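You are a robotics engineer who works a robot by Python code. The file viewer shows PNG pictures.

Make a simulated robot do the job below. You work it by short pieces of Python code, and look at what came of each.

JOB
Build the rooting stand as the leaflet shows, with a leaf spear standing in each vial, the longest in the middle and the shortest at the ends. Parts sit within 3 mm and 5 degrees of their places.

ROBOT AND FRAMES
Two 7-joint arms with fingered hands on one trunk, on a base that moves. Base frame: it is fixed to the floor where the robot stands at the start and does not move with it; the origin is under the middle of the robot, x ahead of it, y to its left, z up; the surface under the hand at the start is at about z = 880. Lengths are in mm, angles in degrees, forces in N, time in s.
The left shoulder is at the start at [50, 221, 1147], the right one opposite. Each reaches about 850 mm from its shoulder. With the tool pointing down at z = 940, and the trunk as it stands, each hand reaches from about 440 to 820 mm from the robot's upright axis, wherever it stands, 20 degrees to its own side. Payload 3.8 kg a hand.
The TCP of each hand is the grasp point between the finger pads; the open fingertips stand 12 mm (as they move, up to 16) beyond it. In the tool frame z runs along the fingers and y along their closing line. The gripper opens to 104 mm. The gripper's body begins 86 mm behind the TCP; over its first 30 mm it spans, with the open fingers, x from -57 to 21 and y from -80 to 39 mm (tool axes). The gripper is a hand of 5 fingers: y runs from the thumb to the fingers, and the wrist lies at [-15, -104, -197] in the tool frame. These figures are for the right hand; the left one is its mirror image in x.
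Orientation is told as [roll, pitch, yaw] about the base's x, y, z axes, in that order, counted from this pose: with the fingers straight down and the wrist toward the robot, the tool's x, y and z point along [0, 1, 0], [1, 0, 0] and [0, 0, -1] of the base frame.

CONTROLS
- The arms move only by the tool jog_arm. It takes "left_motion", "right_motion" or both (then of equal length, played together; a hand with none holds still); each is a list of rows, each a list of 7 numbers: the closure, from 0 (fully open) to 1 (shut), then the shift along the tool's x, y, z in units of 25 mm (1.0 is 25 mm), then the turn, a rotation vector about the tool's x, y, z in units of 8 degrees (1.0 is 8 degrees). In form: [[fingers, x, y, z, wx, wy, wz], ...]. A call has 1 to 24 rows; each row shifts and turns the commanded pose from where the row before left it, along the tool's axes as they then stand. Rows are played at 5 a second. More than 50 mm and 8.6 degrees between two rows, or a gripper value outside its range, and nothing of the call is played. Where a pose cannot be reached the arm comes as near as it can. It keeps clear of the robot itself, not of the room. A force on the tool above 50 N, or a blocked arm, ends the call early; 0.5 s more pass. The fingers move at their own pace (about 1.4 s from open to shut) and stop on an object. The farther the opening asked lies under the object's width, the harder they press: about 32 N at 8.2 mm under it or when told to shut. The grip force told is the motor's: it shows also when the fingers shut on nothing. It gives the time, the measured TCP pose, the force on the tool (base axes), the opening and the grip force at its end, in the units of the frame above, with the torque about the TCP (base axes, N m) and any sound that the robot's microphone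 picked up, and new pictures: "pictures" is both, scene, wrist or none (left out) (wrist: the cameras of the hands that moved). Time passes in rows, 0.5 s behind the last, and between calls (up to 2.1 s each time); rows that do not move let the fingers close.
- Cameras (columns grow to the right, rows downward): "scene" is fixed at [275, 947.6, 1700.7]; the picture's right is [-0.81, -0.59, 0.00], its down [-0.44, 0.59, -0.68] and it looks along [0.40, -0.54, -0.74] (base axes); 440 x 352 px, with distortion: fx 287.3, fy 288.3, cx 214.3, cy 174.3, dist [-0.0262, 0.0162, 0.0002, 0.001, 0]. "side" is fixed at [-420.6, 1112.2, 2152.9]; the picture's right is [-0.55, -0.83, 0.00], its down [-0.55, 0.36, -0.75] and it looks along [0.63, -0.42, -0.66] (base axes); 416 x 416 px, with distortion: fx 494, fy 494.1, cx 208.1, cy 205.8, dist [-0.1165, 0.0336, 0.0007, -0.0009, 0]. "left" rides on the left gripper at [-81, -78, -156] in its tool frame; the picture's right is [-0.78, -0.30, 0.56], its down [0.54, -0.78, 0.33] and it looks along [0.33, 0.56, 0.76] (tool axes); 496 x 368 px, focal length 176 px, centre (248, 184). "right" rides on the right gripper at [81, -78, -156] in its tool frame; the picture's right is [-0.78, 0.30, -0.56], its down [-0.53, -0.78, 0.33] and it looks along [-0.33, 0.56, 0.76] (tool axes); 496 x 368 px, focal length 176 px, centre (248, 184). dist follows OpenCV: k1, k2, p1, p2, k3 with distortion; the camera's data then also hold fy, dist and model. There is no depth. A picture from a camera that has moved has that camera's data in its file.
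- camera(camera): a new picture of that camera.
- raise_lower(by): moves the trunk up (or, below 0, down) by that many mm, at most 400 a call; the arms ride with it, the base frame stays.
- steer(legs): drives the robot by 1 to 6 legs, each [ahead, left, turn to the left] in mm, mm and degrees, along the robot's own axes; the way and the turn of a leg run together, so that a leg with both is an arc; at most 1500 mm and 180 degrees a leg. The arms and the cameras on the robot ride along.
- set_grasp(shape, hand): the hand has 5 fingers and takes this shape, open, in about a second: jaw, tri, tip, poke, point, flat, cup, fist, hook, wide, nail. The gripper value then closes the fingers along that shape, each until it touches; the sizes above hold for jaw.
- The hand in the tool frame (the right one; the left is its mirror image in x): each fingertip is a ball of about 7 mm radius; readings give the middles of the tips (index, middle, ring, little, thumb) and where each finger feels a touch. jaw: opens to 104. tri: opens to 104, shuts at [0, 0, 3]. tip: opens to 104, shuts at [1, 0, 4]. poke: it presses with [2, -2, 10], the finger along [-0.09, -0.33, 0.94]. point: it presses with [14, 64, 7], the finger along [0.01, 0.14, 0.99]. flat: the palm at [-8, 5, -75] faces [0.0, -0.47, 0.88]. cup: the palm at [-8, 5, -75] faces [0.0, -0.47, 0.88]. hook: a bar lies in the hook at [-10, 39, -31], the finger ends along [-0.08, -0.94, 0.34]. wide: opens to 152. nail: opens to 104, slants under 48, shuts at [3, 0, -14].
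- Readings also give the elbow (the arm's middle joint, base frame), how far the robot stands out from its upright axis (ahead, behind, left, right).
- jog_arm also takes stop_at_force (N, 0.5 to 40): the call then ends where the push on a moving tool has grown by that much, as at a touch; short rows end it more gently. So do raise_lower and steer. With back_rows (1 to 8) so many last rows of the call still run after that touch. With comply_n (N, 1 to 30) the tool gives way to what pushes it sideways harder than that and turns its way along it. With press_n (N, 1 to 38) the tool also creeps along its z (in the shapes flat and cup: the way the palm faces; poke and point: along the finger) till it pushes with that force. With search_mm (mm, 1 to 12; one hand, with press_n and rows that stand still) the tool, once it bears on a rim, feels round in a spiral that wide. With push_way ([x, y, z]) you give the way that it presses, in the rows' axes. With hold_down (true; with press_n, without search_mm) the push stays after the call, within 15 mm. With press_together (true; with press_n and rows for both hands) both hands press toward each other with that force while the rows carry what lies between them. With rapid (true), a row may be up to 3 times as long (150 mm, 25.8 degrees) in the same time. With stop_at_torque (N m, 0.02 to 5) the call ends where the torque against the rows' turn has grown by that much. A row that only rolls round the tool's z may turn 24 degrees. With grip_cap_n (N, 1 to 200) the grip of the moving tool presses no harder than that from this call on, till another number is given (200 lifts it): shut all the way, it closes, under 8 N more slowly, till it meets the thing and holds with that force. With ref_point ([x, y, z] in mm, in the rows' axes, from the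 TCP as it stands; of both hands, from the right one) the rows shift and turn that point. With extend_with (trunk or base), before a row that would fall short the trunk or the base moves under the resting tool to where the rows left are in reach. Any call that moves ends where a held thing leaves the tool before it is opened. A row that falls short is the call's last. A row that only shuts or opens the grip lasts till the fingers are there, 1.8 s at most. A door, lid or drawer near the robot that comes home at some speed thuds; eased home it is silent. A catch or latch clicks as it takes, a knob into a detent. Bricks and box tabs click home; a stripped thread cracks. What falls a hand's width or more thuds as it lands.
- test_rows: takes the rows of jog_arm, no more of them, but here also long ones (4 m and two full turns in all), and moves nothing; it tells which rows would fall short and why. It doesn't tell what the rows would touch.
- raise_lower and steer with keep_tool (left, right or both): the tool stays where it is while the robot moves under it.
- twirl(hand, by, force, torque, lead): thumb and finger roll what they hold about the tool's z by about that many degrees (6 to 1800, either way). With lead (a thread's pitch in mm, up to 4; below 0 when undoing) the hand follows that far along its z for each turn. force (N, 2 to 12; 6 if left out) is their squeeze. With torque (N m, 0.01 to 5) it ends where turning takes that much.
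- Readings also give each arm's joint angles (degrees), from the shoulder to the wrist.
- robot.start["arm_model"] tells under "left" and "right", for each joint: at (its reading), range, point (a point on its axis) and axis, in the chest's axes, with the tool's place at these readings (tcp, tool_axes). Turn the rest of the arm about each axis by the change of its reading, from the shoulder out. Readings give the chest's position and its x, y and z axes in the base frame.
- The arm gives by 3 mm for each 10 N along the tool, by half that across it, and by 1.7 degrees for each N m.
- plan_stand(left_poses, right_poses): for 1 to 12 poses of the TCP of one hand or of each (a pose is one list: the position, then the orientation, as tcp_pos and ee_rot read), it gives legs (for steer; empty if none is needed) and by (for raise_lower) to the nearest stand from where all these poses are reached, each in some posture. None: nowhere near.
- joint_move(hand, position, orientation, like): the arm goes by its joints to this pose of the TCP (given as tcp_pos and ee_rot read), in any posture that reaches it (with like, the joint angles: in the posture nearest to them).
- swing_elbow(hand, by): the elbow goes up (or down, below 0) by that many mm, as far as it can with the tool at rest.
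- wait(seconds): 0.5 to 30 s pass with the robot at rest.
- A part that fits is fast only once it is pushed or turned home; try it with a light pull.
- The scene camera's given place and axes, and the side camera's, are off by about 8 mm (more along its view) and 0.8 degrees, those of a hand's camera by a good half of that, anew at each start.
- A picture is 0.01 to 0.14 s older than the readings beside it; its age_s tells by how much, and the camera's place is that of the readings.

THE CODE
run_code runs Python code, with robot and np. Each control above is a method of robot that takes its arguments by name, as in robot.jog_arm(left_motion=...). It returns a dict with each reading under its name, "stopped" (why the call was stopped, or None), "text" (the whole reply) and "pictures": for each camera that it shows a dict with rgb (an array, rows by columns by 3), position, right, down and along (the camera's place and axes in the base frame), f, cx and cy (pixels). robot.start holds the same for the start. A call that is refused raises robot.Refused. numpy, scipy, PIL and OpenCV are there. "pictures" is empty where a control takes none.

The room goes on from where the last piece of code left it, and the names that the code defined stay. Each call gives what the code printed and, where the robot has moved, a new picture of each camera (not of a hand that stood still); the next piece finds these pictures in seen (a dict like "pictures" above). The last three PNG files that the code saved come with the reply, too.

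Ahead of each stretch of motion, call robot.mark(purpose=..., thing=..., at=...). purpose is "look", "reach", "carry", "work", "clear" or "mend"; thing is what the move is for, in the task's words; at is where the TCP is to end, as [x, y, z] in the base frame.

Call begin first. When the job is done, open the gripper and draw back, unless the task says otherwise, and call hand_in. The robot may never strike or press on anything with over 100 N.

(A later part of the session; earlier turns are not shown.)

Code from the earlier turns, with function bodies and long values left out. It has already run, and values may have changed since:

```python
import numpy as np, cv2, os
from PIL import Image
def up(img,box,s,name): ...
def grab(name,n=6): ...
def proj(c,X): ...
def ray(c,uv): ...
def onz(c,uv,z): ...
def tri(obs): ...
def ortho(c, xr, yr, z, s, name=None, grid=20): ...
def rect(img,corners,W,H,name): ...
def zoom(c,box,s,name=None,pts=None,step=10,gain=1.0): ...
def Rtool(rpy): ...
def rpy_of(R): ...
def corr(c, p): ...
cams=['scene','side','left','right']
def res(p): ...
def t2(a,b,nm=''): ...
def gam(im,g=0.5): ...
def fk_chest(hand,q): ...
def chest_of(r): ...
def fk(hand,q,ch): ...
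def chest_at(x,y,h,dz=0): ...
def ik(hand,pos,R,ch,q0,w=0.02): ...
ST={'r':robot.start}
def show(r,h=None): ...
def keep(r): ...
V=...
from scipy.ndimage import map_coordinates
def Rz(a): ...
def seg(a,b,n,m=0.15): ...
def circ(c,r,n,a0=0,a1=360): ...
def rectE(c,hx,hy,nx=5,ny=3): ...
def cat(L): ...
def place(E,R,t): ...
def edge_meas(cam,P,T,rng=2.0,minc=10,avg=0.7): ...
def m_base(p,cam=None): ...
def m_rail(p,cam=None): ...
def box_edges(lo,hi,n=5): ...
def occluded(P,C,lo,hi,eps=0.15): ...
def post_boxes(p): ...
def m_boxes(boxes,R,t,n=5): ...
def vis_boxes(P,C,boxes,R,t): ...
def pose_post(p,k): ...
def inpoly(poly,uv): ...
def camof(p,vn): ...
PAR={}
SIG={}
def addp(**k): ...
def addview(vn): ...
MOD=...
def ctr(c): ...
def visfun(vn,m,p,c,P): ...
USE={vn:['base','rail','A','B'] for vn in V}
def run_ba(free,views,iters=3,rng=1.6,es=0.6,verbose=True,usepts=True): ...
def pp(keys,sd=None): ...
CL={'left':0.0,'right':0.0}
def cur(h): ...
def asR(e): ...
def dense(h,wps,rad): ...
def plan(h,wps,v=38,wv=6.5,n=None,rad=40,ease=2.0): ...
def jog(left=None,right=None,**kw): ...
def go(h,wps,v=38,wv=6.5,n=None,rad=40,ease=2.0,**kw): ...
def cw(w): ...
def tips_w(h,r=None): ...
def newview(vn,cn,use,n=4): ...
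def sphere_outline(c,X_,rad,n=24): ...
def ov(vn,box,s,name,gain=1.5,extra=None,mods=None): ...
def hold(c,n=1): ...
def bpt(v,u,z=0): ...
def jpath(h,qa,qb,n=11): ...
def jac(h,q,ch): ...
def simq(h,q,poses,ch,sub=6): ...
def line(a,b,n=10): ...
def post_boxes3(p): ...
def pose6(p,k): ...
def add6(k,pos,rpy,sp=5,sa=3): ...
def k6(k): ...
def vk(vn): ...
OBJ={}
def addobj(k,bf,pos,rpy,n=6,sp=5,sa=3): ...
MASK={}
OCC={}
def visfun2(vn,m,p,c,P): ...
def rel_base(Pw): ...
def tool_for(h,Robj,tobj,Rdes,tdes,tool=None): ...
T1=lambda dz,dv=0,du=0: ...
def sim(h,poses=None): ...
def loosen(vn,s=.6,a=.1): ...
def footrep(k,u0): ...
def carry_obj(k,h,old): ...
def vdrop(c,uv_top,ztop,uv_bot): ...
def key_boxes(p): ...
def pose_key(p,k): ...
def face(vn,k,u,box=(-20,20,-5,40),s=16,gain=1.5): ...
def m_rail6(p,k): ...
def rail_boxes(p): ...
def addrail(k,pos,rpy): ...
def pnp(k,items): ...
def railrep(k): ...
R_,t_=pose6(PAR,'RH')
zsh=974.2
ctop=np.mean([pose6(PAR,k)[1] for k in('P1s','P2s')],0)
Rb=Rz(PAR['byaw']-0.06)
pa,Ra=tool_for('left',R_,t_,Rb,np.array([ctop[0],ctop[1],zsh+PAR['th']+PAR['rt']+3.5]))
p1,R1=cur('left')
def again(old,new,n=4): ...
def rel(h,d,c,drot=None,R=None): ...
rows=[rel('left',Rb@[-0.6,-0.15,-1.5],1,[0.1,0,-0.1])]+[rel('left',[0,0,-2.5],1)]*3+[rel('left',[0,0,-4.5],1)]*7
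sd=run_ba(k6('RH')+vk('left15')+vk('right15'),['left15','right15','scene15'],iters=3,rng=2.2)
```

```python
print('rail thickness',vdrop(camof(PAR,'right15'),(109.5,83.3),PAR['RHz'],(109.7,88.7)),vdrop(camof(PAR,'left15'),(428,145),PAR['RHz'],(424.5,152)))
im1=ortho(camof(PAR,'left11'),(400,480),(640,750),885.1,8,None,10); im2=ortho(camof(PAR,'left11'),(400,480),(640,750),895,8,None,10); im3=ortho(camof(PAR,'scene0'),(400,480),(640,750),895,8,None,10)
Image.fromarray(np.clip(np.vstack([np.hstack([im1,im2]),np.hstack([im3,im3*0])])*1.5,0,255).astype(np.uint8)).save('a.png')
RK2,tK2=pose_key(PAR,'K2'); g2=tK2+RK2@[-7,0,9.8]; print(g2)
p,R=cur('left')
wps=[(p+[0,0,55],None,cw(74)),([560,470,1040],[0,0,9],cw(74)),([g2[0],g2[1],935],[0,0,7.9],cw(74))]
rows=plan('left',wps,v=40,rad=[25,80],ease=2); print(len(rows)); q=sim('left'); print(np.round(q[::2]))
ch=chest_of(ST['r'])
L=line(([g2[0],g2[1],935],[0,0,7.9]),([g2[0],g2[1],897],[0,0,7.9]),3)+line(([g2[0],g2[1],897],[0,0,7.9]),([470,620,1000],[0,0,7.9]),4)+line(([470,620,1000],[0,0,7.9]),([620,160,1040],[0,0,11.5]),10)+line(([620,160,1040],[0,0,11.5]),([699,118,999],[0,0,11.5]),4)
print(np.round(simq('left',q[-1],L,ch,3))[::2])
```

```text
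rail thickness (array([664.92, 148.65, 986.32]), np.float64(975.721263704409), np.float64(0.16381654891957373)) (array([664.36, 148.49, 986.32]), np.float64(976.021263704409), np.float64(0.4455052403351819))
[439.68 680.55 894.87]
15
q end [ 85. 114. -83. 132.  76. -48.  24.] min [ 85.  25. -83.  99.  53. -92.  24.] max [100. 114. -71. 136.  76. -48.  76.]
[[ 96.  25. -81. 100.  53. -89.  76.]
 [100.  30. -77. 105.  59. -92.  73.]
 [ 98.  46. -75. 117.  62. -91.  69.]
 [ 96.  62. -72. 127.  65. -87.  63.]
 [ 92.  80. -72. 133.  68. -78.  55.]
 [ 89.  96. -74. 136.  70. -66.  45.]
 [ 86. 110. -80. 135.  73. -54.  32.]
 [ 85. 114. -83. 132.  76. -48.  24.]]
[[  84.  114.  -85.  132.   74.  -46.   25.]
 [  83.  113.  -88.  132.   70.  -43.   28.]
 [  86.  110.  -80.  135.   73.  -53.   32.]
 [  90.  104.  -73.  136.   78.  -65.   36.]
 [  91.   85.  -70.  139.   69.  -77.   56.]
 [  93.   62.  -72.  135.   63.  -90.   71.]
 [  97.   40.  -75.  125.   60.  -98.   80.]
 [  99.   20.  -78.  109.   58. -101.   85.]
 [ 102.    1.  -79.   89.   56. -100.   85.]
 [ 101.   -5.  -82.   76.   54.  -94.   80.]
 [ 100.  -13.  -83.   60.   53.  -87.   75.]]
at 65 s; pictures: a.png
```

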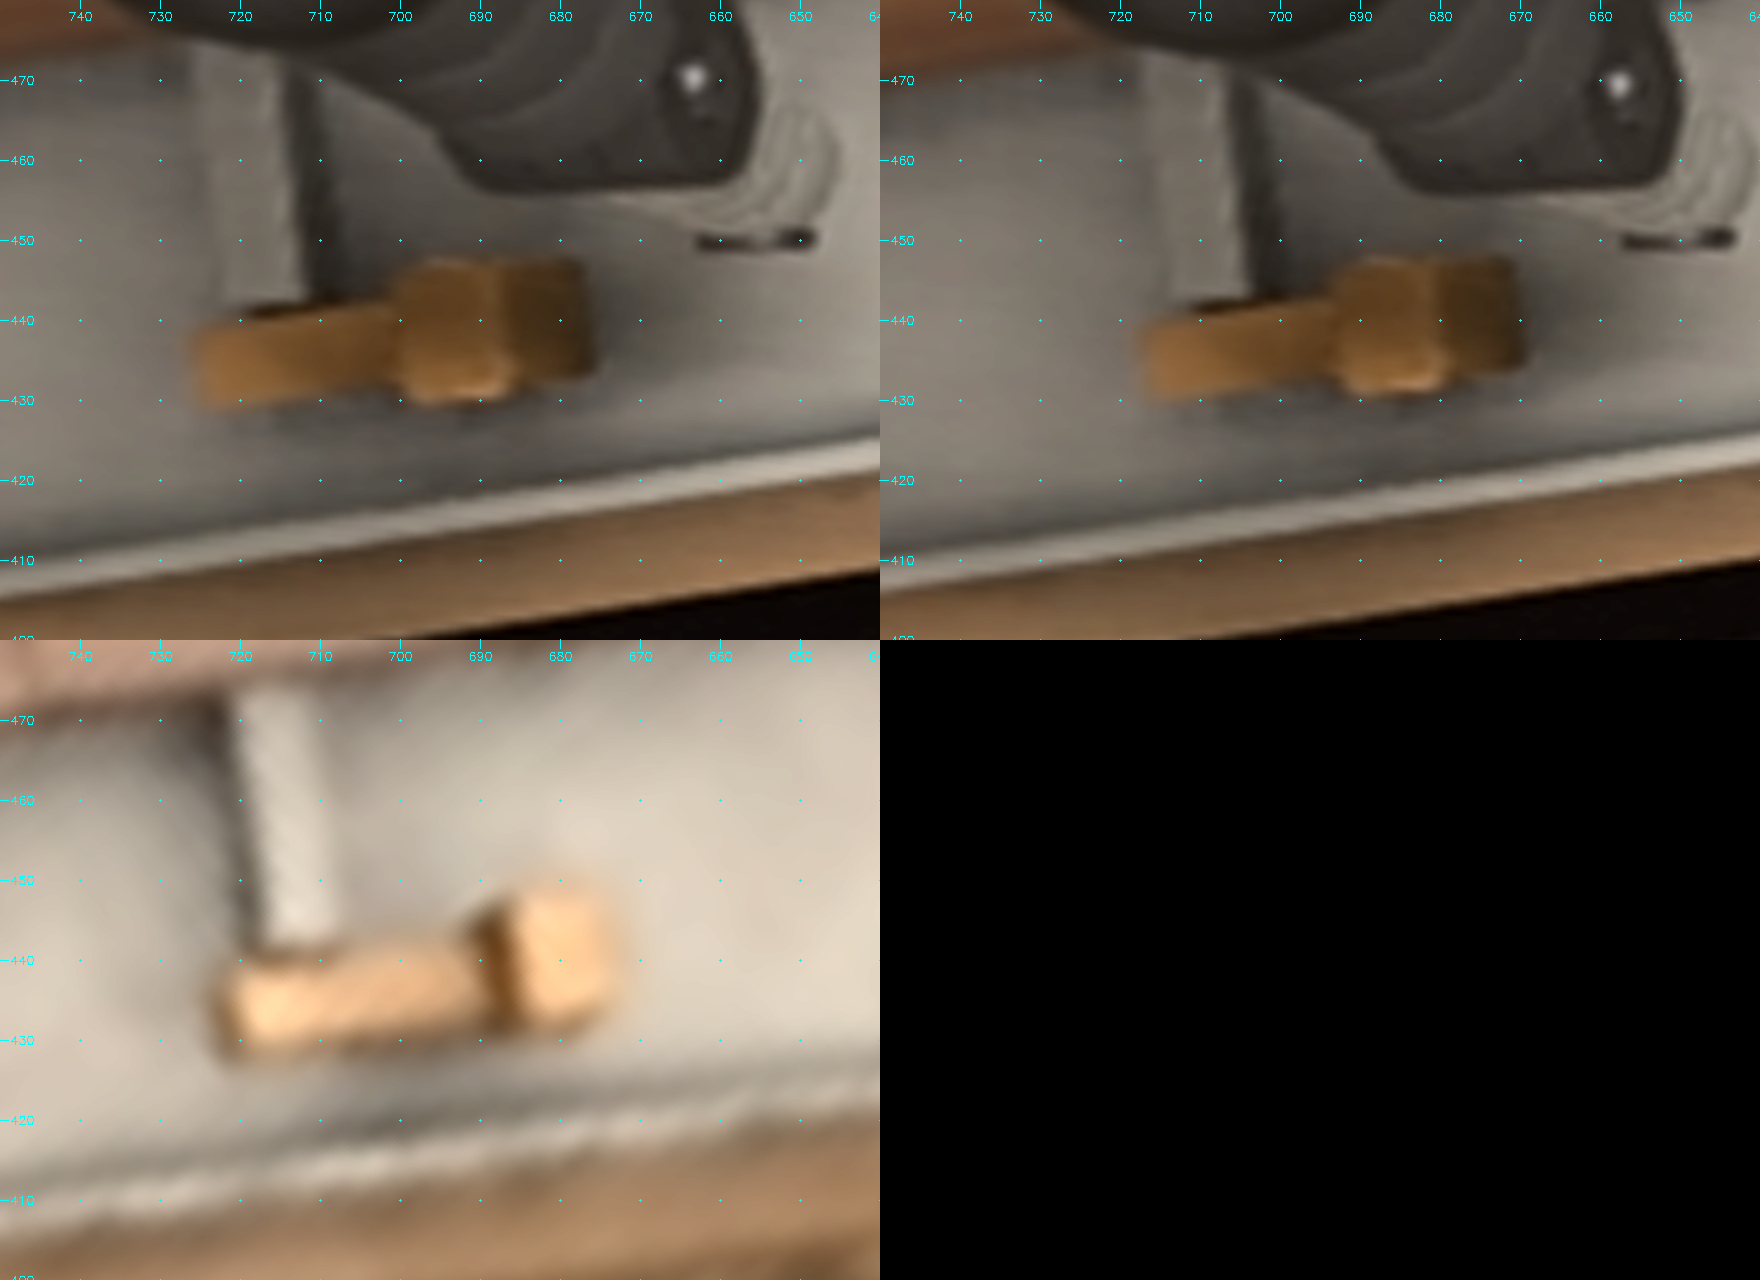

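```python
Rt8=Rz(8.2)
def prof(vn,o,along,across,z,L=(-30,30),S=(-15,15)):
    c=camof(PAR,vn); s=np.arange(S[0],S[1],0.1); l=np.linspace(L[0],L[1],31)
    P=np.array([o[0],o[1],z])+s[:,None,None]*np.array(across)+l[None,:,None]*np.array(along)
    uv=proj(c,P.reshape(-1,3)); g=map_coordinates(c['rgbf'][...,2],[uv[:,1],uv[:,0]],order=3).reshape(len(s),-1).mean(1); return s,g,c['position']
import matplotlib; matplotlib.use('Agg'); import matplotlib.pyplot as plt
fig,ax=plt.subplots(1,2,figsize=(15,6))
for vn in ['left11','left1','scene0','side0','left0']:
    s,g,cp=prof(vn,(430,600),Rt8[:,1],Rt8[:,0],894); ax[0].plot(s,g/g.max(),label=f'{vn} slope {((np.array([430,600,894])-cp)@Rt8[:,0])/(cp[2]-894):.2f}')
for vn in ['left11','left1','scene0','side0','left0','right1','left7']:
    s,g,cp=prof(vn,(700,508),Rt8[:,0],Rt8[:,1],894); ax[1].plot(s,g/g.max(),label=f'{vn} slope {((np.array([700,508,894])-cp)@Rt8[:,1])/(cp[2]-894):.2f}')
for a in ax: a.legend(); a.grid()
plt.savefig('a.png',dpi=90); plt.close()
print((tK2+RK2@[-7,0,0]-[430,600,0])@Rt8)
```

```text
Traceback (most recent call last):
  File "code56", line 7, in <module>
    import matplotlib; matplotlib.use('Agg'); import matplotlib.pyplot as plt
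    ^^^^^^^^^^^^^^^^^
ModuleNotFoundError: No module named 'matplotlib'
at 65 s; pictures: none, as the robot has not moved
```

```python
def plot(curves,W=750,H=500):
    im=np.full((H,W,3),255,np.uint8); cols=[(200,0,0),(0,150,0),(0,0,220),(200,130,0),(160,0,160),(0,160,160),(0,0,0)]
    x0,x1=curves[0][0][0],curves[0][0][-1]
    for x in range(int(np.ceil(x0)),int(x1)+1):
        u=int((x-x0)/(x1-x0)*W); cv2.line(im,(u,0),(u,H),(225,225,225) if x%5 else (170,170,170),1)
        if x%5==0: cv2.putText(im,str(x),(u+2,H-5),0,0.45,(0,0,0),1)
    for i,(s,g,l) in enumerate(curves):
        pts=np.stack([(s-x0)/(x1-x0)*W,H-20-g*(H-130)],1).astype(np.int32); cv2.polylines(im,[pts],False,cols[i],1,cv2.LINE_AA); cv2.putText(im,l,(5,15+15*i),0,0.45,cols[i],1)
    return im
c1=[];c2=[]
for vn in ['left11','left1','scene0','side0','left0']:
    s,g,cp=prof(vn,(430,600),Rt8[:,1],Rt8[:,0],894); c1.append((s,g/g.max(),f'{vn} slope {((np.array([430,600,894])-cp)@Rt8[:,0])/(cp[2]-894):.2f}'))
for vn in ['left11','left1','scene0','side0','left0','right1','left7']:
    s,g,cp=prof(vn,(700,514),Rt8[:,0],Rt8[:,1],894); c2.append((s,g/g.max(),f'{vn} slope {((np.array([700,514,894])-cp)@Rt8[:,1])/(cp[2]-894):.2f}'))
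Image.fromarray(np.hstack([plot(c1),plot(c2)])).save('a.png')
print((tK2+RK2@[-7,0,0]-[430,600,0])@Rt8)
```

```text
[ 21.07  78.35 885.07]
at 65 s; pictures: a.png
```

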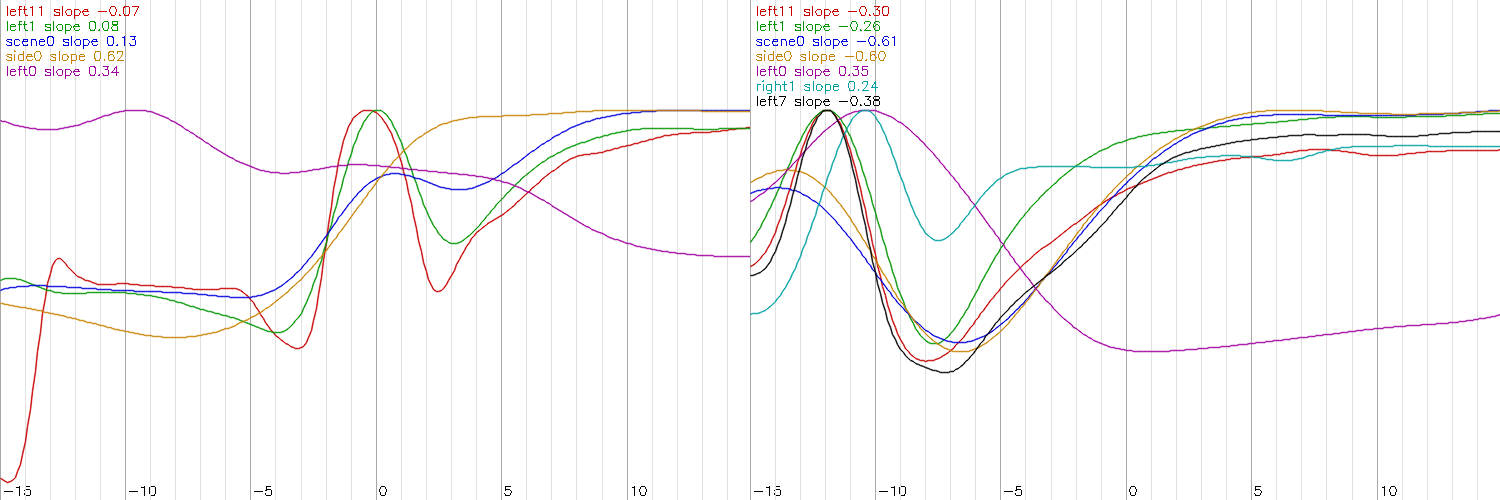

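```python
r4=V['left4'][1]['r']; p4=np.array(r4['left_tcp_pos']); R4=Rtool(r4['left_ee_rot'])
Xr,e=tri([(camof(PAR,'left4'),(251,236)),(camof(PAR,'right4'),(99,46.3))]); print(R4.T@(Xr-p4),e)
# side view of the hand, rectified on the tool's y-z plane
def toolplane(vn,p,R,x=0,box=(-70,70,-90,30),s=6,gain=1.8):
    c=camof(PAR,vn); ys=np.arange(box[0],box[1],1/s); zs=np.arange(box[2],box[3],1/s); Y,Z=np.meshgrid(ys,zs)
    P=np.stack([np.full(Y.size,x),Y.ravel(),Z.ravel()],1)@R.T+p; uv=proj(c,P).reshape(Y.shape+(2,)).astype(np.float32)
    im=np.clip(cv2.remap(c['rgb'],uv[...,0],uv[...,1],cv2.INTER_CUBIC)*gain,0,255).astype(np.uint8)
    for y in range(box[0],box[1],10):
        for z in range(box[2],box[3],10): cv2.circle(im,(int((y-box[0])*s),int((z-box[2])*s)),2 if (y or z) else 5,(0,255,255),-1)
    return im
Image.fromarray(np.hstack([toolplane('right4',p4,R4),toolplane('scene4',p4,R4,gain=1.2)])).save('a.png')
```

```text
[ -4.67 -27.01 -14.93] [array([ 0.2, -0.1]), array([-0.2, -0.2])]
at 65 s; pictures: a.png
```

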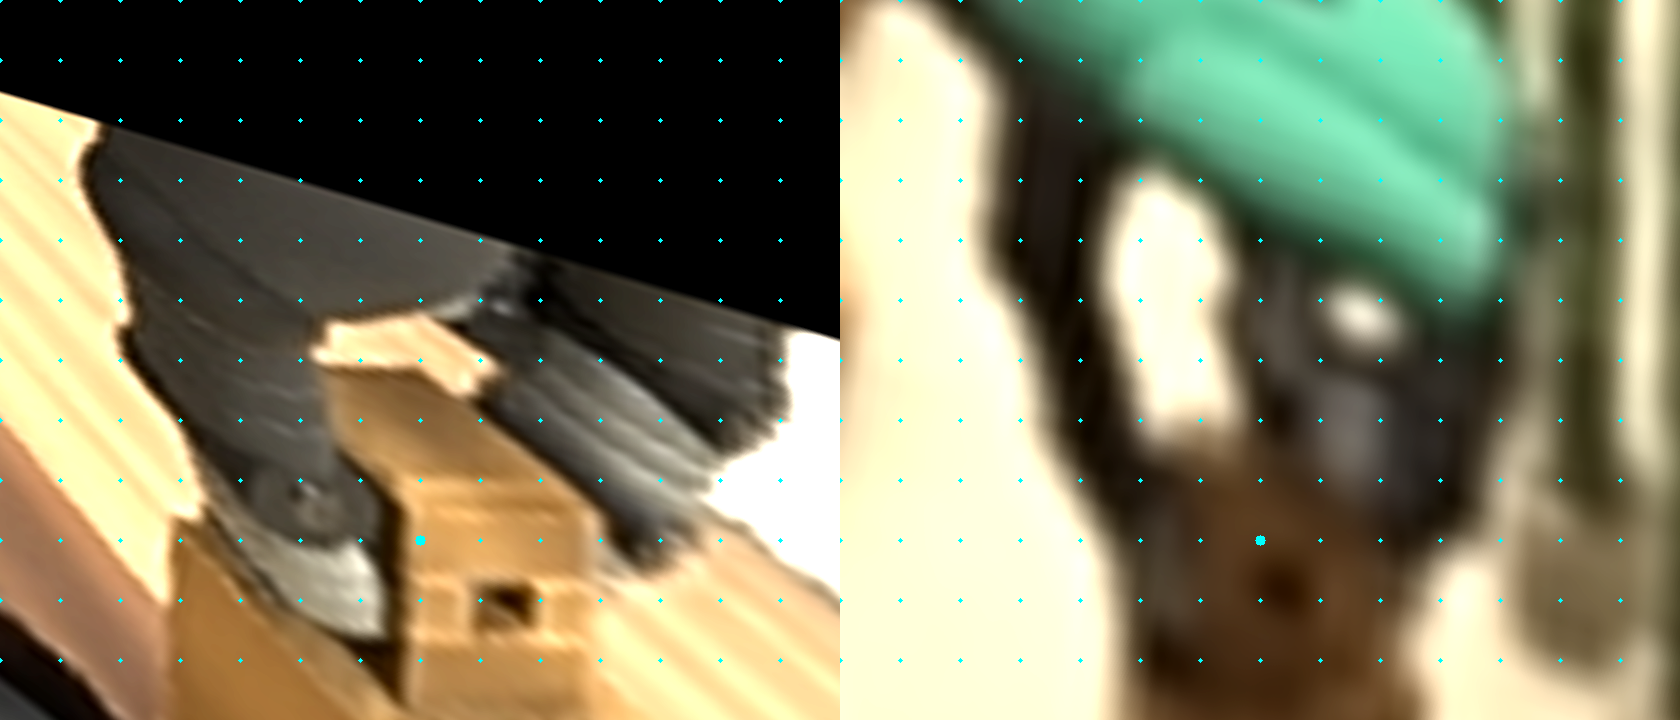

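```python
p,R=cur('left')
robot.mark(purpose='clear',thing='rail',at=[float(p[0]-8),float(p[1]+10),1040])
r=jog(left=[rel('left',[0,0,4],1),rel('left',[0,0,3.5],1)]+hold(cw(72))+[rel('left',[0,0,12],cw(74)),rel('left',[-2,3,26],cw(80)),rel('left',[-6,8,14],cw(86))])
r=keep(robot.set_grasp(shape='tip',hand='left')); CL['left']=0
g2=tK2+RK2@[-6.5,0,0]
robot.mark(purpose='reach',thing='key',at=[float(g2[0]),float(g2[1]),900])
hov=np.array([g2[0],g2[1],921])+Rt8@[0.5,0,0]
rows=plan('left',[([560,480,1035],[0,0,10],cw(55)),([g2[0]+4,g2[1]-12,950],[0,0,10],cw(22)),(hov,[0,0,10],cw(20))],v=40,rad=[80,20],ease=2.5); print(len(rows)); q=sim('left')
r=jog(left=rows)
newview('left16','left',['K2']); loosen('left16',1,.15)
LM_tip20=[(0,215),(85,220),(120,175),(170,148),(200,148),(232,165),(251,197),(250,210),(240,208),(228,208),(234,222),(250,218),(260,224),(259,237),(248,250),(222,266),(175,255),(125,310),(120,368),(0,368)]; MASK['left16']=[LM_tip20]
c0=camof(PAR,'left16')
ov('left16',(200,170,340,290),9,'a.png',gain=1.7,extra=np.vstack([sphere_outline(c0,x,7) for x in tips_w('left')[[0,4]]]))
```

```text
left pos [651.3, 313.0, 1038.1] rot [-0.4, -0.1, 11.2] F [0.2, 0.3, 0.1] T [0.01, -0.01, 0.02] w 87.4 gf 0.1
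   q [99.2, 26.8, -77.0, 101.7, 57.4, -93.2, 73.2] el [393.4, 590.9, 1157.9] tips [[-9.1, 50.3, 4.5], [7.9, 50.4, 4.1], [24.2, -7.1, -56.3], [36.0, -8.1, -62.7], [0.6, -50.5, 3.0]]
{"left joints allow a turn about the tool's z of": [150.0, -110.0]}
14
q end [ 83. 114. -84. 133.  72. -47.  29.] min [ 83.  28. -84. 102.  58. -93.  29.] max [ 99. 114. -70. 137.  74. -47.  73.]
left pos [441.5, 683.5, 922.0] rot [0.1, 0.2, 9.7] F [0.2, 0.5, -0.5] T [0.02, 0.02, 0.04] w 17.5 gf 0.0
   q [83.8, 113.9, -83.6, 132.4, 73.2, -47.3, 27.9] el [14.4, 710.4, 1171.4] tips [[0.0, 16.4, 4.6], [9.0, -4.0, -46.8], [25.0, -7.1, -54.9], [38.1, -8.6, -62.3], [-0.2, -17.9, 3.5]]
{"left joints allow a turn about the tool's z of": [200.0, -130.0]}
at 72 s; pictures: scene, left, side, a.png
```

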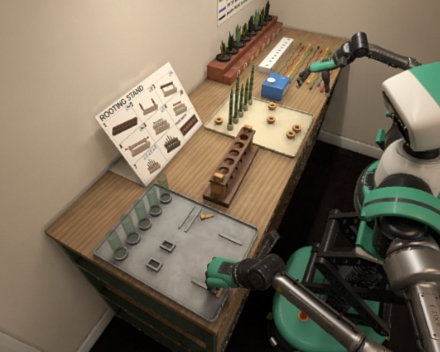

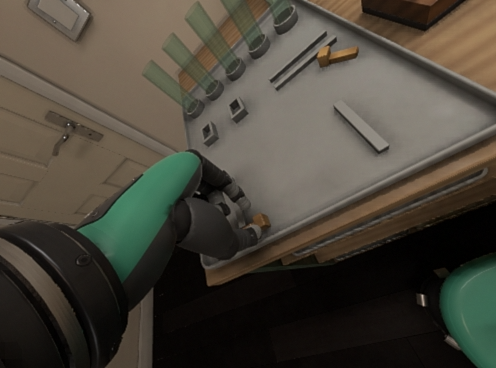

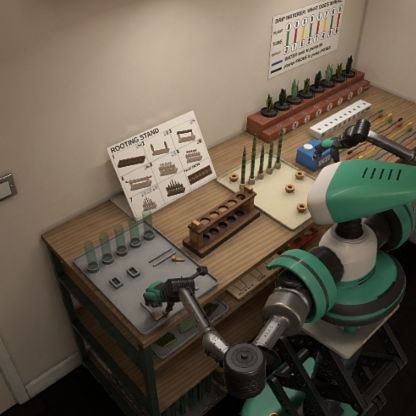

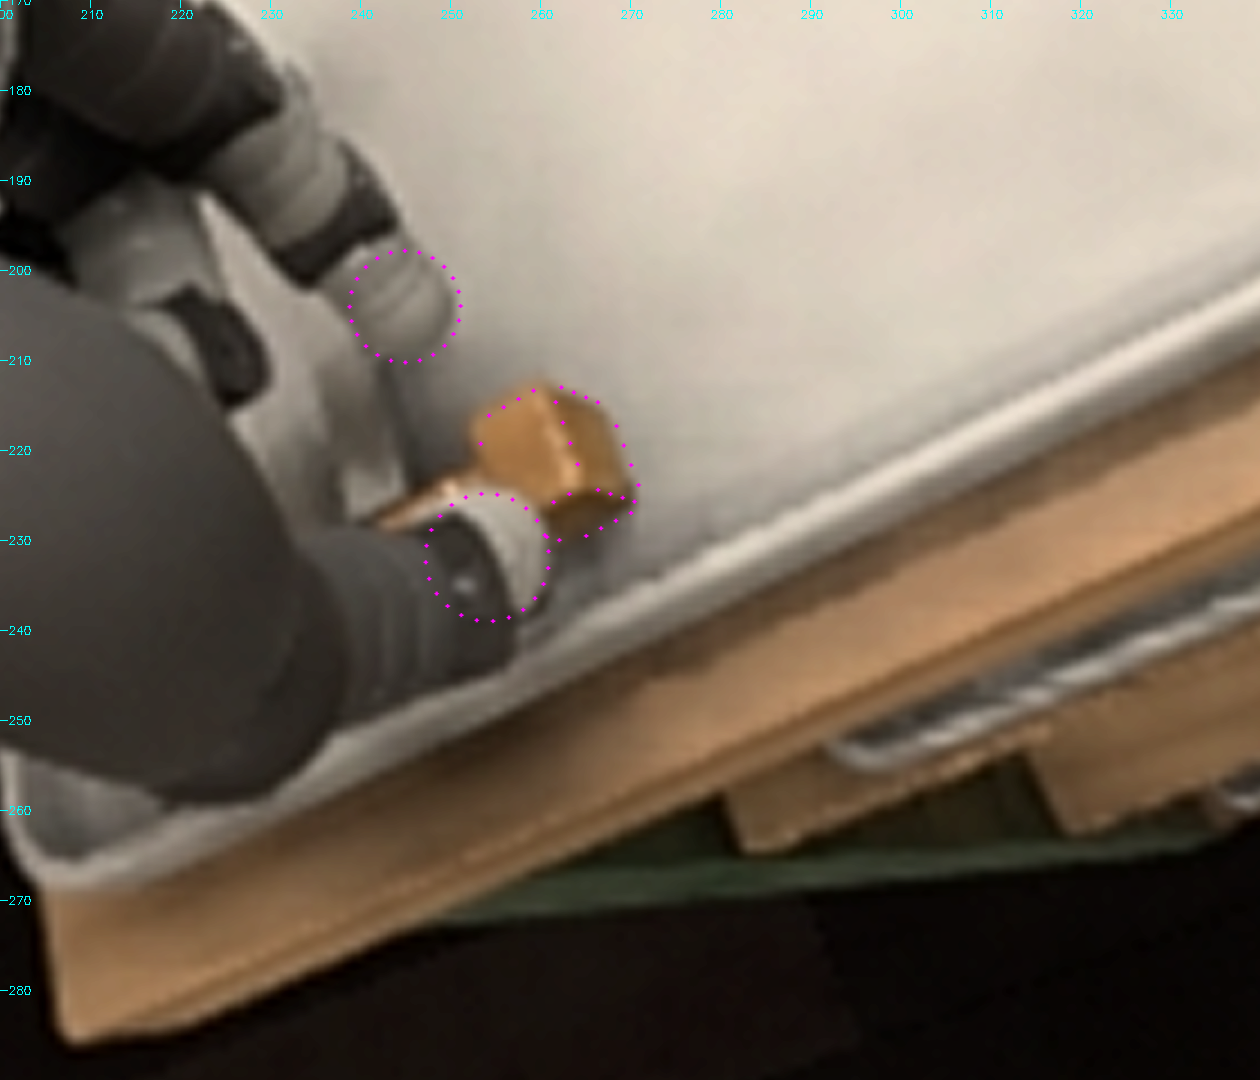

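```python
vr=[(745.3,790.8),(753.9,731.5),(762.4,672.1),(771,612.7),(779.5,553.3)]
for i,(x,y) in enumerate(vr): addp(**{f'G{i}x':(x,5),f'G{i}y':(y,5),f'U{i}x':(0,.8),f'U{i}y':(0,.8)})
addp(gz=(897,3),gro=(21,2),gri=(18,2),vz=(995,8),vr=(16.5,2))
def m_rings(p): return cat([circ([p[f'G{i}x'],p[f'G{i}y'],p['gz']],p['gro'],12,110,250) for i in range(5)]+[circ([p[f'G{i}x'],p[f'G{i}y'],p['gz']],p['gri'],12,110,250) for i in range(5)]+[circ([p[f'G{i}x'],p[f'G{i}y'],p['tz']],p['gro'],10,130,230) for i in range(5)])
def m_vtops(p): return cat([circ([p[f'G{i}x']+p[f'U{i}x'],p[f'G{i}y']+p[f'U{i}y'],p['vz']],p['vr'],12,-70,70) for i in range(5)])
MOD['rings']=m_rings; MOD['vtops']=m_vtops
obsV={'left2':[((259.5,186),(230,164.5)),((285.3,170),(257.5,141)),((313,152),(293,114)),((345,131),(333,85)),((381,107),(383,47))],
      'right1':[None,((36,81),None),((70.3,103.5),(57,57)),((101,122.3),(97,84.3)),((128.5,140),(131,108.8))],
      'left1':[(None,(227.5,148.5)),(None,(243.5,134)),((278.3,141),(261,119)),((296,128),(281,103)),((314.5,114),(303,85.5))]}
for i in range(5):
    for j in range(2):
        o=[(camof(PAR,vn),obsV[vn][i][j]) for vn in obsV if obsV[vn][i] and obsV[vn][i][j]]
        if j==0: o.append((camof(PAR,'scene0'),[(119.9,252.8),(132.6,237.2),(144.1,222.8),(154.8,209.6),(165.2,197.1)][i]))
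        else: o.append((camof(PAR,'scene0'),[(110.5,234),(124.5,218),(137.3,203.5),(149.7,189.5),(161,176.5)][i]))
        Xv,e=tri(o); print(i,j,Xv,np.round(np.abs(e).max(),1))
```

```text
0 0 [744.28 790.83 898.  ] 0.3
0 1 [747.76 789.14 996.85] 0.8
1 0 [751.94 730.98 898.95] 0.8
1 1 [756.42 730.05 999.5 ] 0.2
2 0 [760.44 671.75 897.69] 0.4
2 1 [ 762.67  671.18 1002.71] 1.8
3 0 [769.14 612.2  897.46] 0.5
3 1 [ 770.78  612.   1002.01] 2.3
4 0 [776.75 552.83 898.44] 0.6
4 1 [ 777.87  552.23 1002.51] 2.7
at 72 s; pictures: none, as the robot has not moved
```

```python
for i,(x,y) in enumerate([(744.2,790.6),(752.3,731.1),(760.5,671.7),(768.8,612.2),(777,552.8)]): addp(**{f'G{i}x':(x,3),f'G{i}y':(y,3)})
addp(gz=(898,2),vz=(1001,5))
vv=['left1','right1','left2','left3','left7','left11','left16']
USE0={k:list(v) for k,v in USE.items()}
for vn in vv: USE[vn]=[m for m in USE0[vn] if m not in('rings','vtops')]+['rings']+(['vtops'] if vn!='left16' else [])
USE['left16']=['K1','K2','rings']; USE['left11']+=['K1','K2']; USE['left7']+=['K1']
vp=[f'{a}{i}{b}' for i in range(5) for a in 'GU' for b in 'xy']+['gz','gro','gri','vz','vr']
sd=run_ba(vp+vk('left16')+vk('left7')+vk('left3'),vv,iters=4,rng=2.2); pp(vp+vk('left16'),sd)
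def true_tool(vn):
    cn,c,_=V[vn]; r=c['r']; p=np.array(r[cn+'_tcp_pos']); R=Rtool(r[cn+'_ee_rot'])
    c0=corr(c,np.array([PAR[f'{cn}{i}'] for i in range(6)])); c1=camof(PAR,vn)
    M0=np.stack([c0[a] for a in('right','down','along')],1); M1=np.stack([c1[a] for a in('right','down','along')],1); D=M1@M0.T
    return c1['position']+D@(p-c0['position']), D@R
tp,tR=true_tool('left16'); print(tp,rpy_of(tR))
tt=tp+np.array(ST['r']['left_fingertips'])[[0,4]]@tR.T; print('tips in key frame',(tt-tK2)@RK2)
ov('left2',(215,20,420,205),6,'a.png',gain=1.3,mods=['rings','vtops']); ov('right1',(0,10,160,160),7,'b.png',gain=1.2,mods=['rings','vtops']); ov('left16',(135,0,370,250),5,'c.png',gain=1.7)
```

```text
left1 base 84 med|r| px 0.13; left1 rail 154 med|r| px 0.11; left1 A 77 med|r| px 0.19; left1 B 58 med|r| px 0.17; left1 rings 133 med|r| px 0.16; left1 vtops 56 med|r| px 0.15; right1 base 105 med|r| px 0.18; right1 rail 31 med|r| px 0.09; right1 A 5 med|r| px 0.15; right1 rings 134 med|r| px 0.09; right1 vtops 37 med|r| px 0.22; left2 rail 102 med|r| px 0.13; left2 A 81 med|r| px 0.24; left2 B 72 med|r| px 0.2; left2 rings 170 med|r| px 0.07; left2 vtops 47 med|r| px 0.35; left3 rail 69 med|r| px 0.16; left3 A 77 med|r| px 0.21; left3 rings 161 med|r| px 0.06; left3 vtops 33 med|r| px 0.32; left7 rail 89 med|r| px 0.15; left7 A 69 med|r| px 0.28; left7 rings 120 med|r| px 0.05; left7 vtops 29 med|r| px 0.13; left7 K1 55 med|r| px 0.35; left11 rail 118 med|r| px 0.15; left11 P2s 29 med|r| px 0.21; left11 rings 138 med|r| px 0.08; left11 vtops 50 med|r| px 0.12; left11 K1 58 med|r| px 0.26; left11 K2 44 med|r| px 0.26; left16 K1 66 med|r| px 0.24; left16 K2 27 med|r| px 0.16; left16 rings 168 med|r| px 0.06; 
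G0x=744.34±0.27, G0y=790.54±0.28, U0x=0.39±0.45, U0y=-0.21±0.52, G1x=752.91±0.24, G1y=731.32±0.19, U1x=0.37±0.40, U1y=-0.04±0.41, G2x=761.54±0.24, G2y=671.85±0.16, U2x=-0.08±0.40, U2y=-0.05±0.32, G3x=770.19±0.24, G3y=612.46±0.15, U3x=-0.67±0.40, U3y=0.39±0.32, G4x=778.75±0.24, G4y=553.11±0.14, U4x=0.04±0.39, U4y=0.25±0.31, gz=900.08±0.12, gro=21.31±0.18, gri=21.34±0.18, vz=1005.17±0.16, vr=15.66±0.29, left16_0=0.65±0.35, left16_1=-0.04±0.38, left16_2=-0.01±0.37, left16_3=-0.02±0.07, left16_4=-0.07±0.06, left16_5=-0.11±0.05
[441.46 683.36 921.74] [0.1  0.14 9.83]
tips in key frame [[ -3.91 -18.52  32.03]
 [ -5.26  15.75  33.21]]
at 72 s; pictures: a.png, b.png, c.png
```

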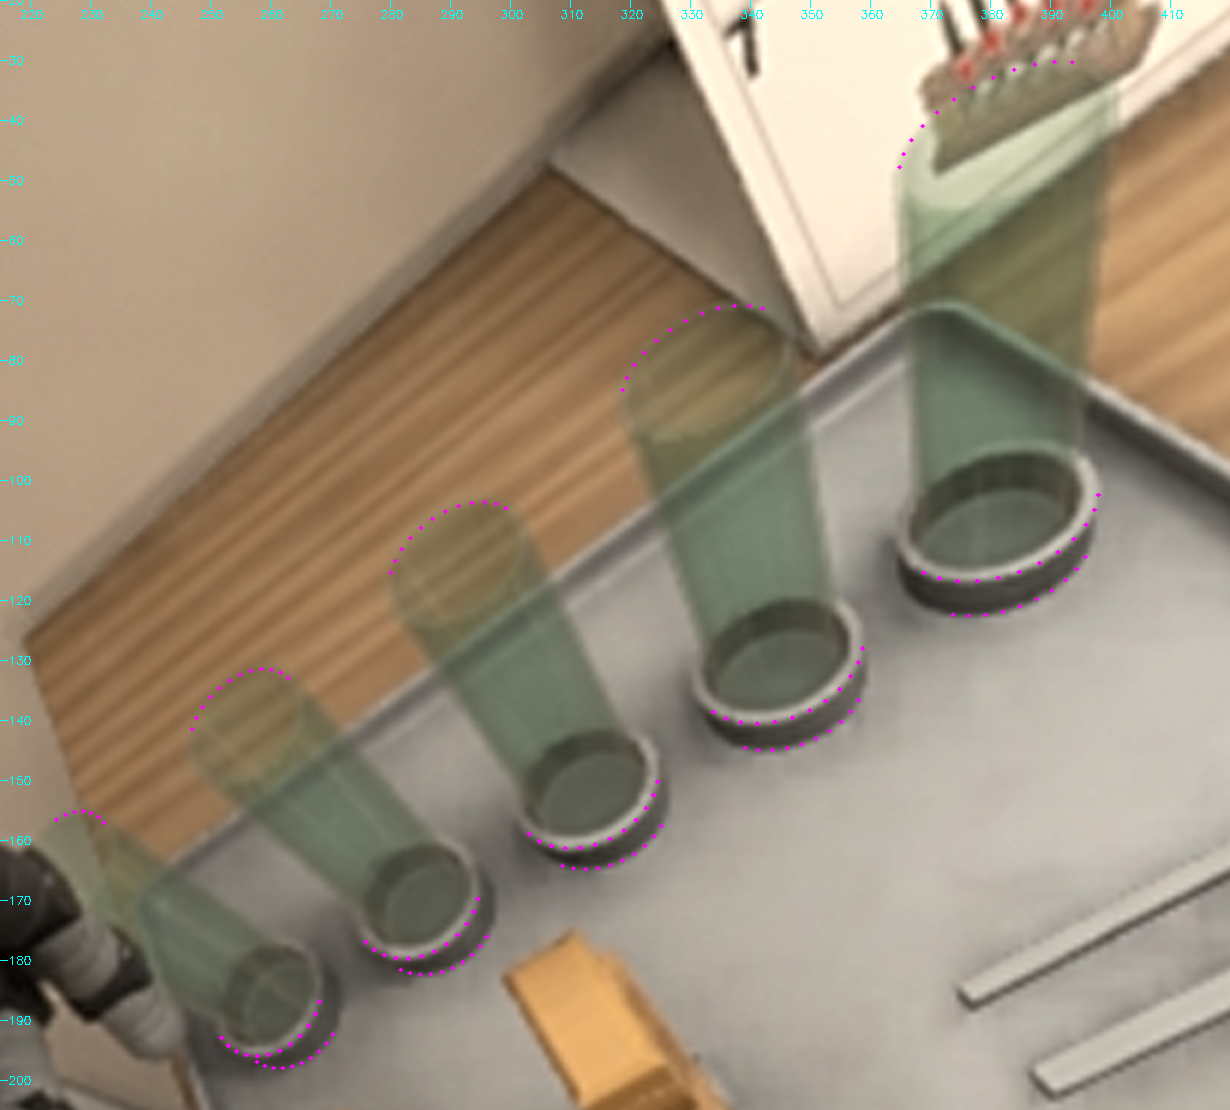

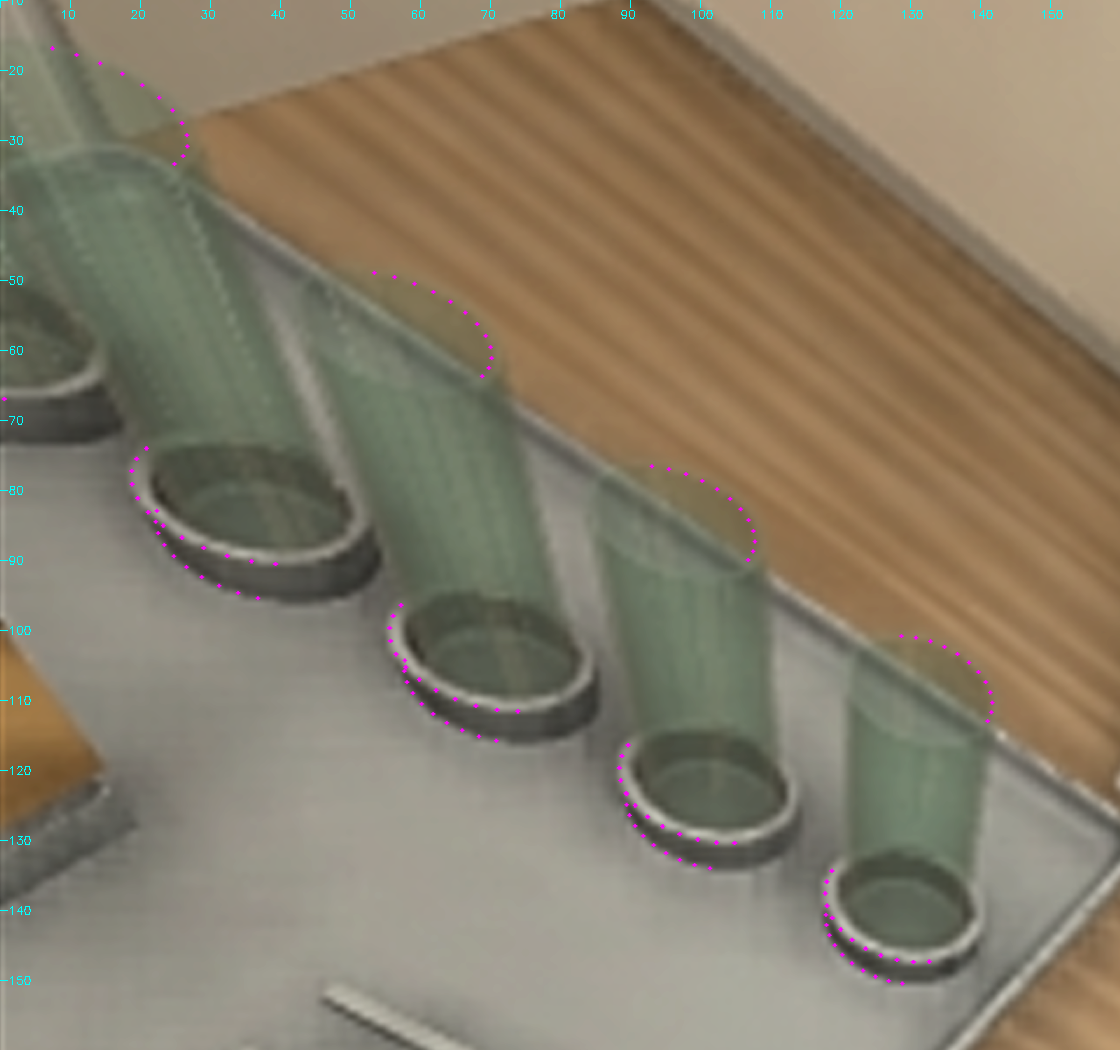

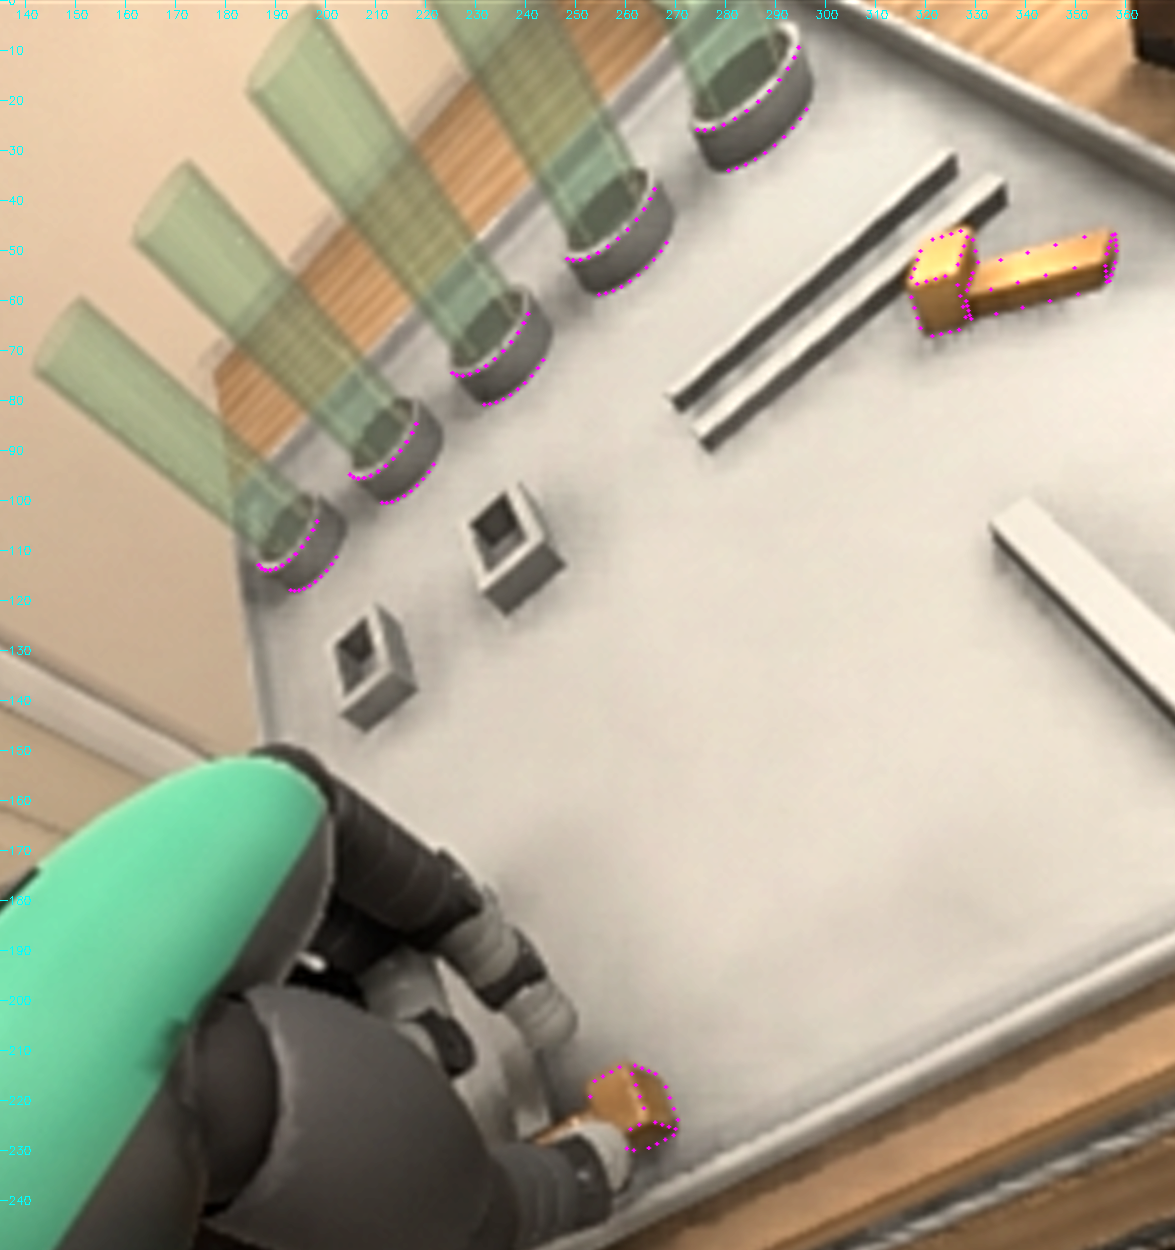

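```python
c=CL['left']
steps=[RK2@[-1.0,0,-5],RK2@[-1.0,-0.4,-6],RK2@[0,-0.1,-3.6],RK2@[0,-2.2,-2.8],RK2@[0,-2.0,-2.8],RK2@[0,-0.5,-1.8]]
rows=[rel('left',d,c) for d in steps]
r=jog(left=rows,stop_at_force=4)
newview('left17','left',['K1','rings']); loosen('left17',1,.15); MASK['left17']=[LM_tip20]
sd=run_ba(vk('left17'),['left17'],iters=3,rng=2.5)
tp,tR=true_tool('left17'); tt=tp+np.array(ST['r']['left_fingertips'])[[0,4]]@tR.T; print('tips in key frame',(tt-tK2)@RK2)
ov('left17',(210,180,300,260),13,'a.png',gain=2,mods=['K2'])
```

```text
left pos [447.3, 681.8, 898.9] rot [0.1, 0.2, 9.7] F [0.9, 0.3, 1.0] T [0.02, 0.0, -0.02] w 19.6 gf 0.1
   q [81.8, 111.6, -86.2, 131.2, 68.3, -44.1, 31.2] el [24.6, 713.7, 1168.5] tips [[0.0, 16.4, 4.6], [9.0, -4.0, -46.8], [25.0, -7.1, -54.9], [38.1, -8.6, -62.3], [-0.2, -17.9, 3.5]]
{'left_touch': [[-2.3, 19.0, 11.9], None, None, None, [0.4, -27.6, 0.9]], "left joints allow a turn about the tool's z of": [200.0, -130.0]}
left17 K1 64 med|r| px 0.23; left17 rings 162 med|r| px 0.06; 
tips in key frame [[ -5.34 -24.21   9.94]
 [ -6.67  10.06  11.12]]
at 73 s; pictures: scene, left, side, a.png
```

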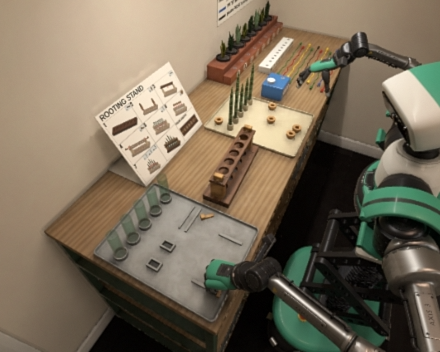

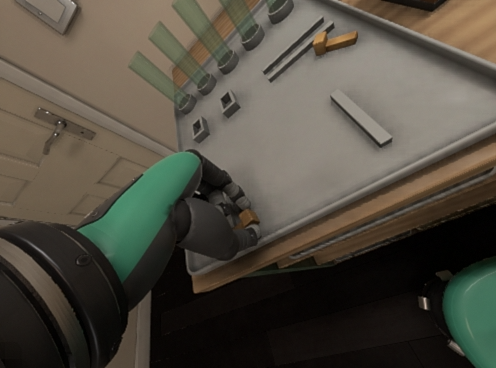

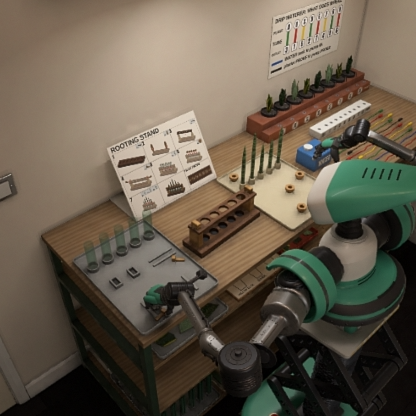

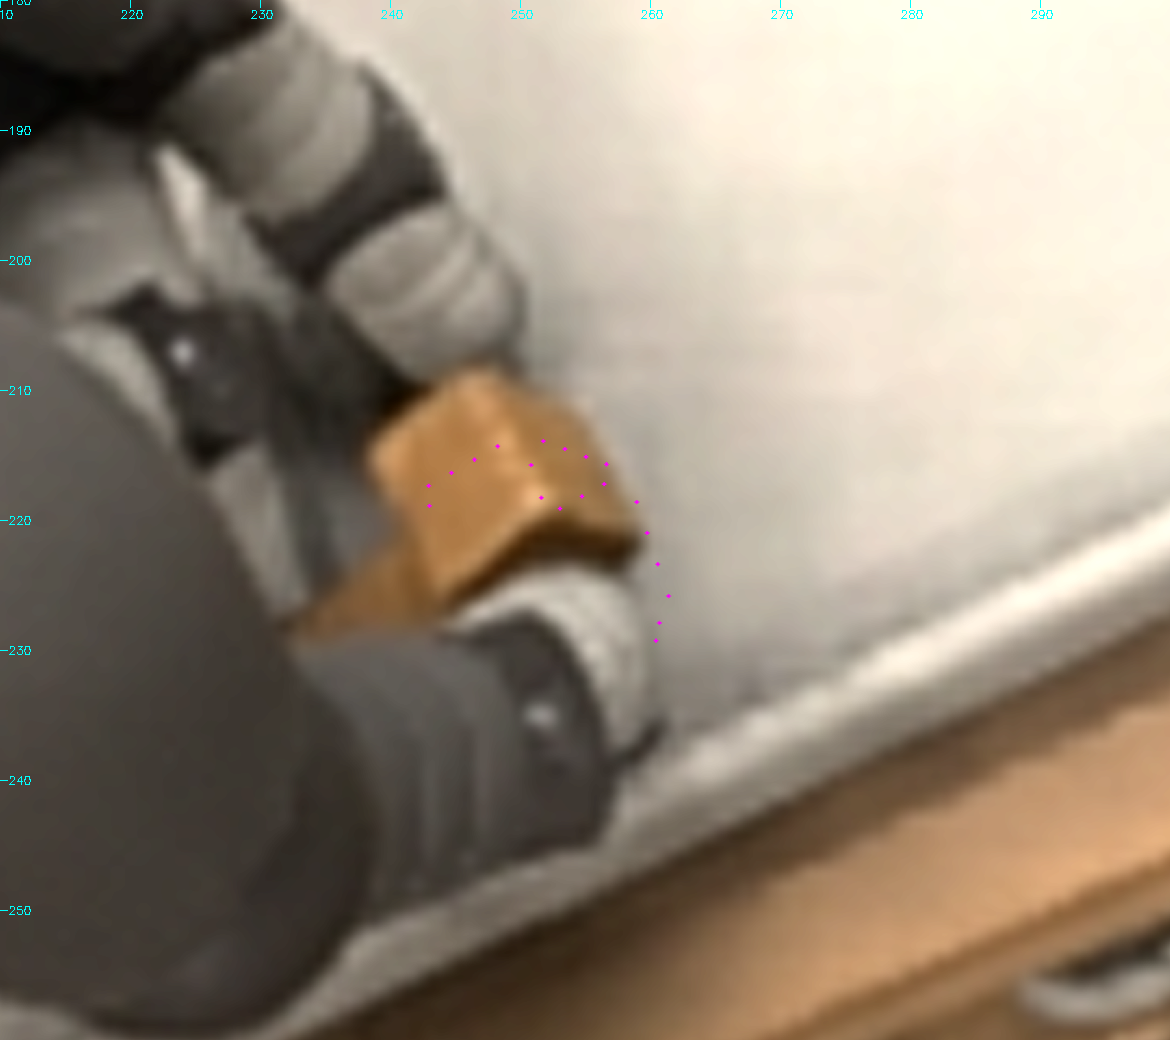

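```python
addobj('KH',key_boxes,tK2+RK2@[0,-4,0],[0,0,PAR['K2w']+6],n=5,sp=4,sa=8); SIG['KHz']=(PAR['tz'],0.5); SIG['KHr']=(0,1); SIG['KHp']=(0,.5)
kl,kw,kh=PAR['kl'],PAR['kw'],PAR['kh']
pnp('KH',[('left17',(-kl,-kw,kh),(247,208.3)),('left17',(-kl,kw,kh),(251.7,219.5)),('left17',(0,kw,kh),(243.7,226.3)),('left17',(0,-kw,kh),(238.3,215)),('left17',(-kl,-kw,0),(254.5,211.5)),('left17',(-kl,kw,0),(259.8,221.7))])
LM_key=[(0,215),(85,220),(120,175),(170,148),(200,148),(232,165),(251,197),(250,207),(240,210),(228,208),(233,230),(243,229),(250,224),(258,224),(259,237),(248,250),(222,266),(175,255),(125,310),(120,368),(0,368)]
MASK['left17']=[LM_key]; USE['left17']=['K1','rings','KH']
sd=run_ba(k6('KH'),['left17'],iters=3,rng=1.5); pp(k6('KH'),sd)
Rk,tk=pose6(PAR,'KH'); print('tips in key frame',(tt-tk)@Rk)
ov('left17',(220,190,280,250),16,'a.png',gain=2,mods=['KH'])
```

```text
pnp [443.95 689.29 885.05  -0.36  -0.   107.08] res [-0.5  0.1  0.3 -0.  -0.2 -0.2  0.1 -0.1  0.1  0.   0.3  0.3]
left17 K1 65 med|r| px 0.24; left17 rings 162 med|r| px 0.06; left17 KH 39 med|r| px 0.28; 
KHx=444.23±0.38, KHy=689.02±0.38, KHz=885.13±0.49, KHr=-0.39±0.87, KHp=-0.15±0.48, KHw=106.48±1.38
tips in key frame [[ -8.77 -17.49   9.79]
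 [ -4.97  16.59  11.19]]
at 73 s; pictures: a.png
```

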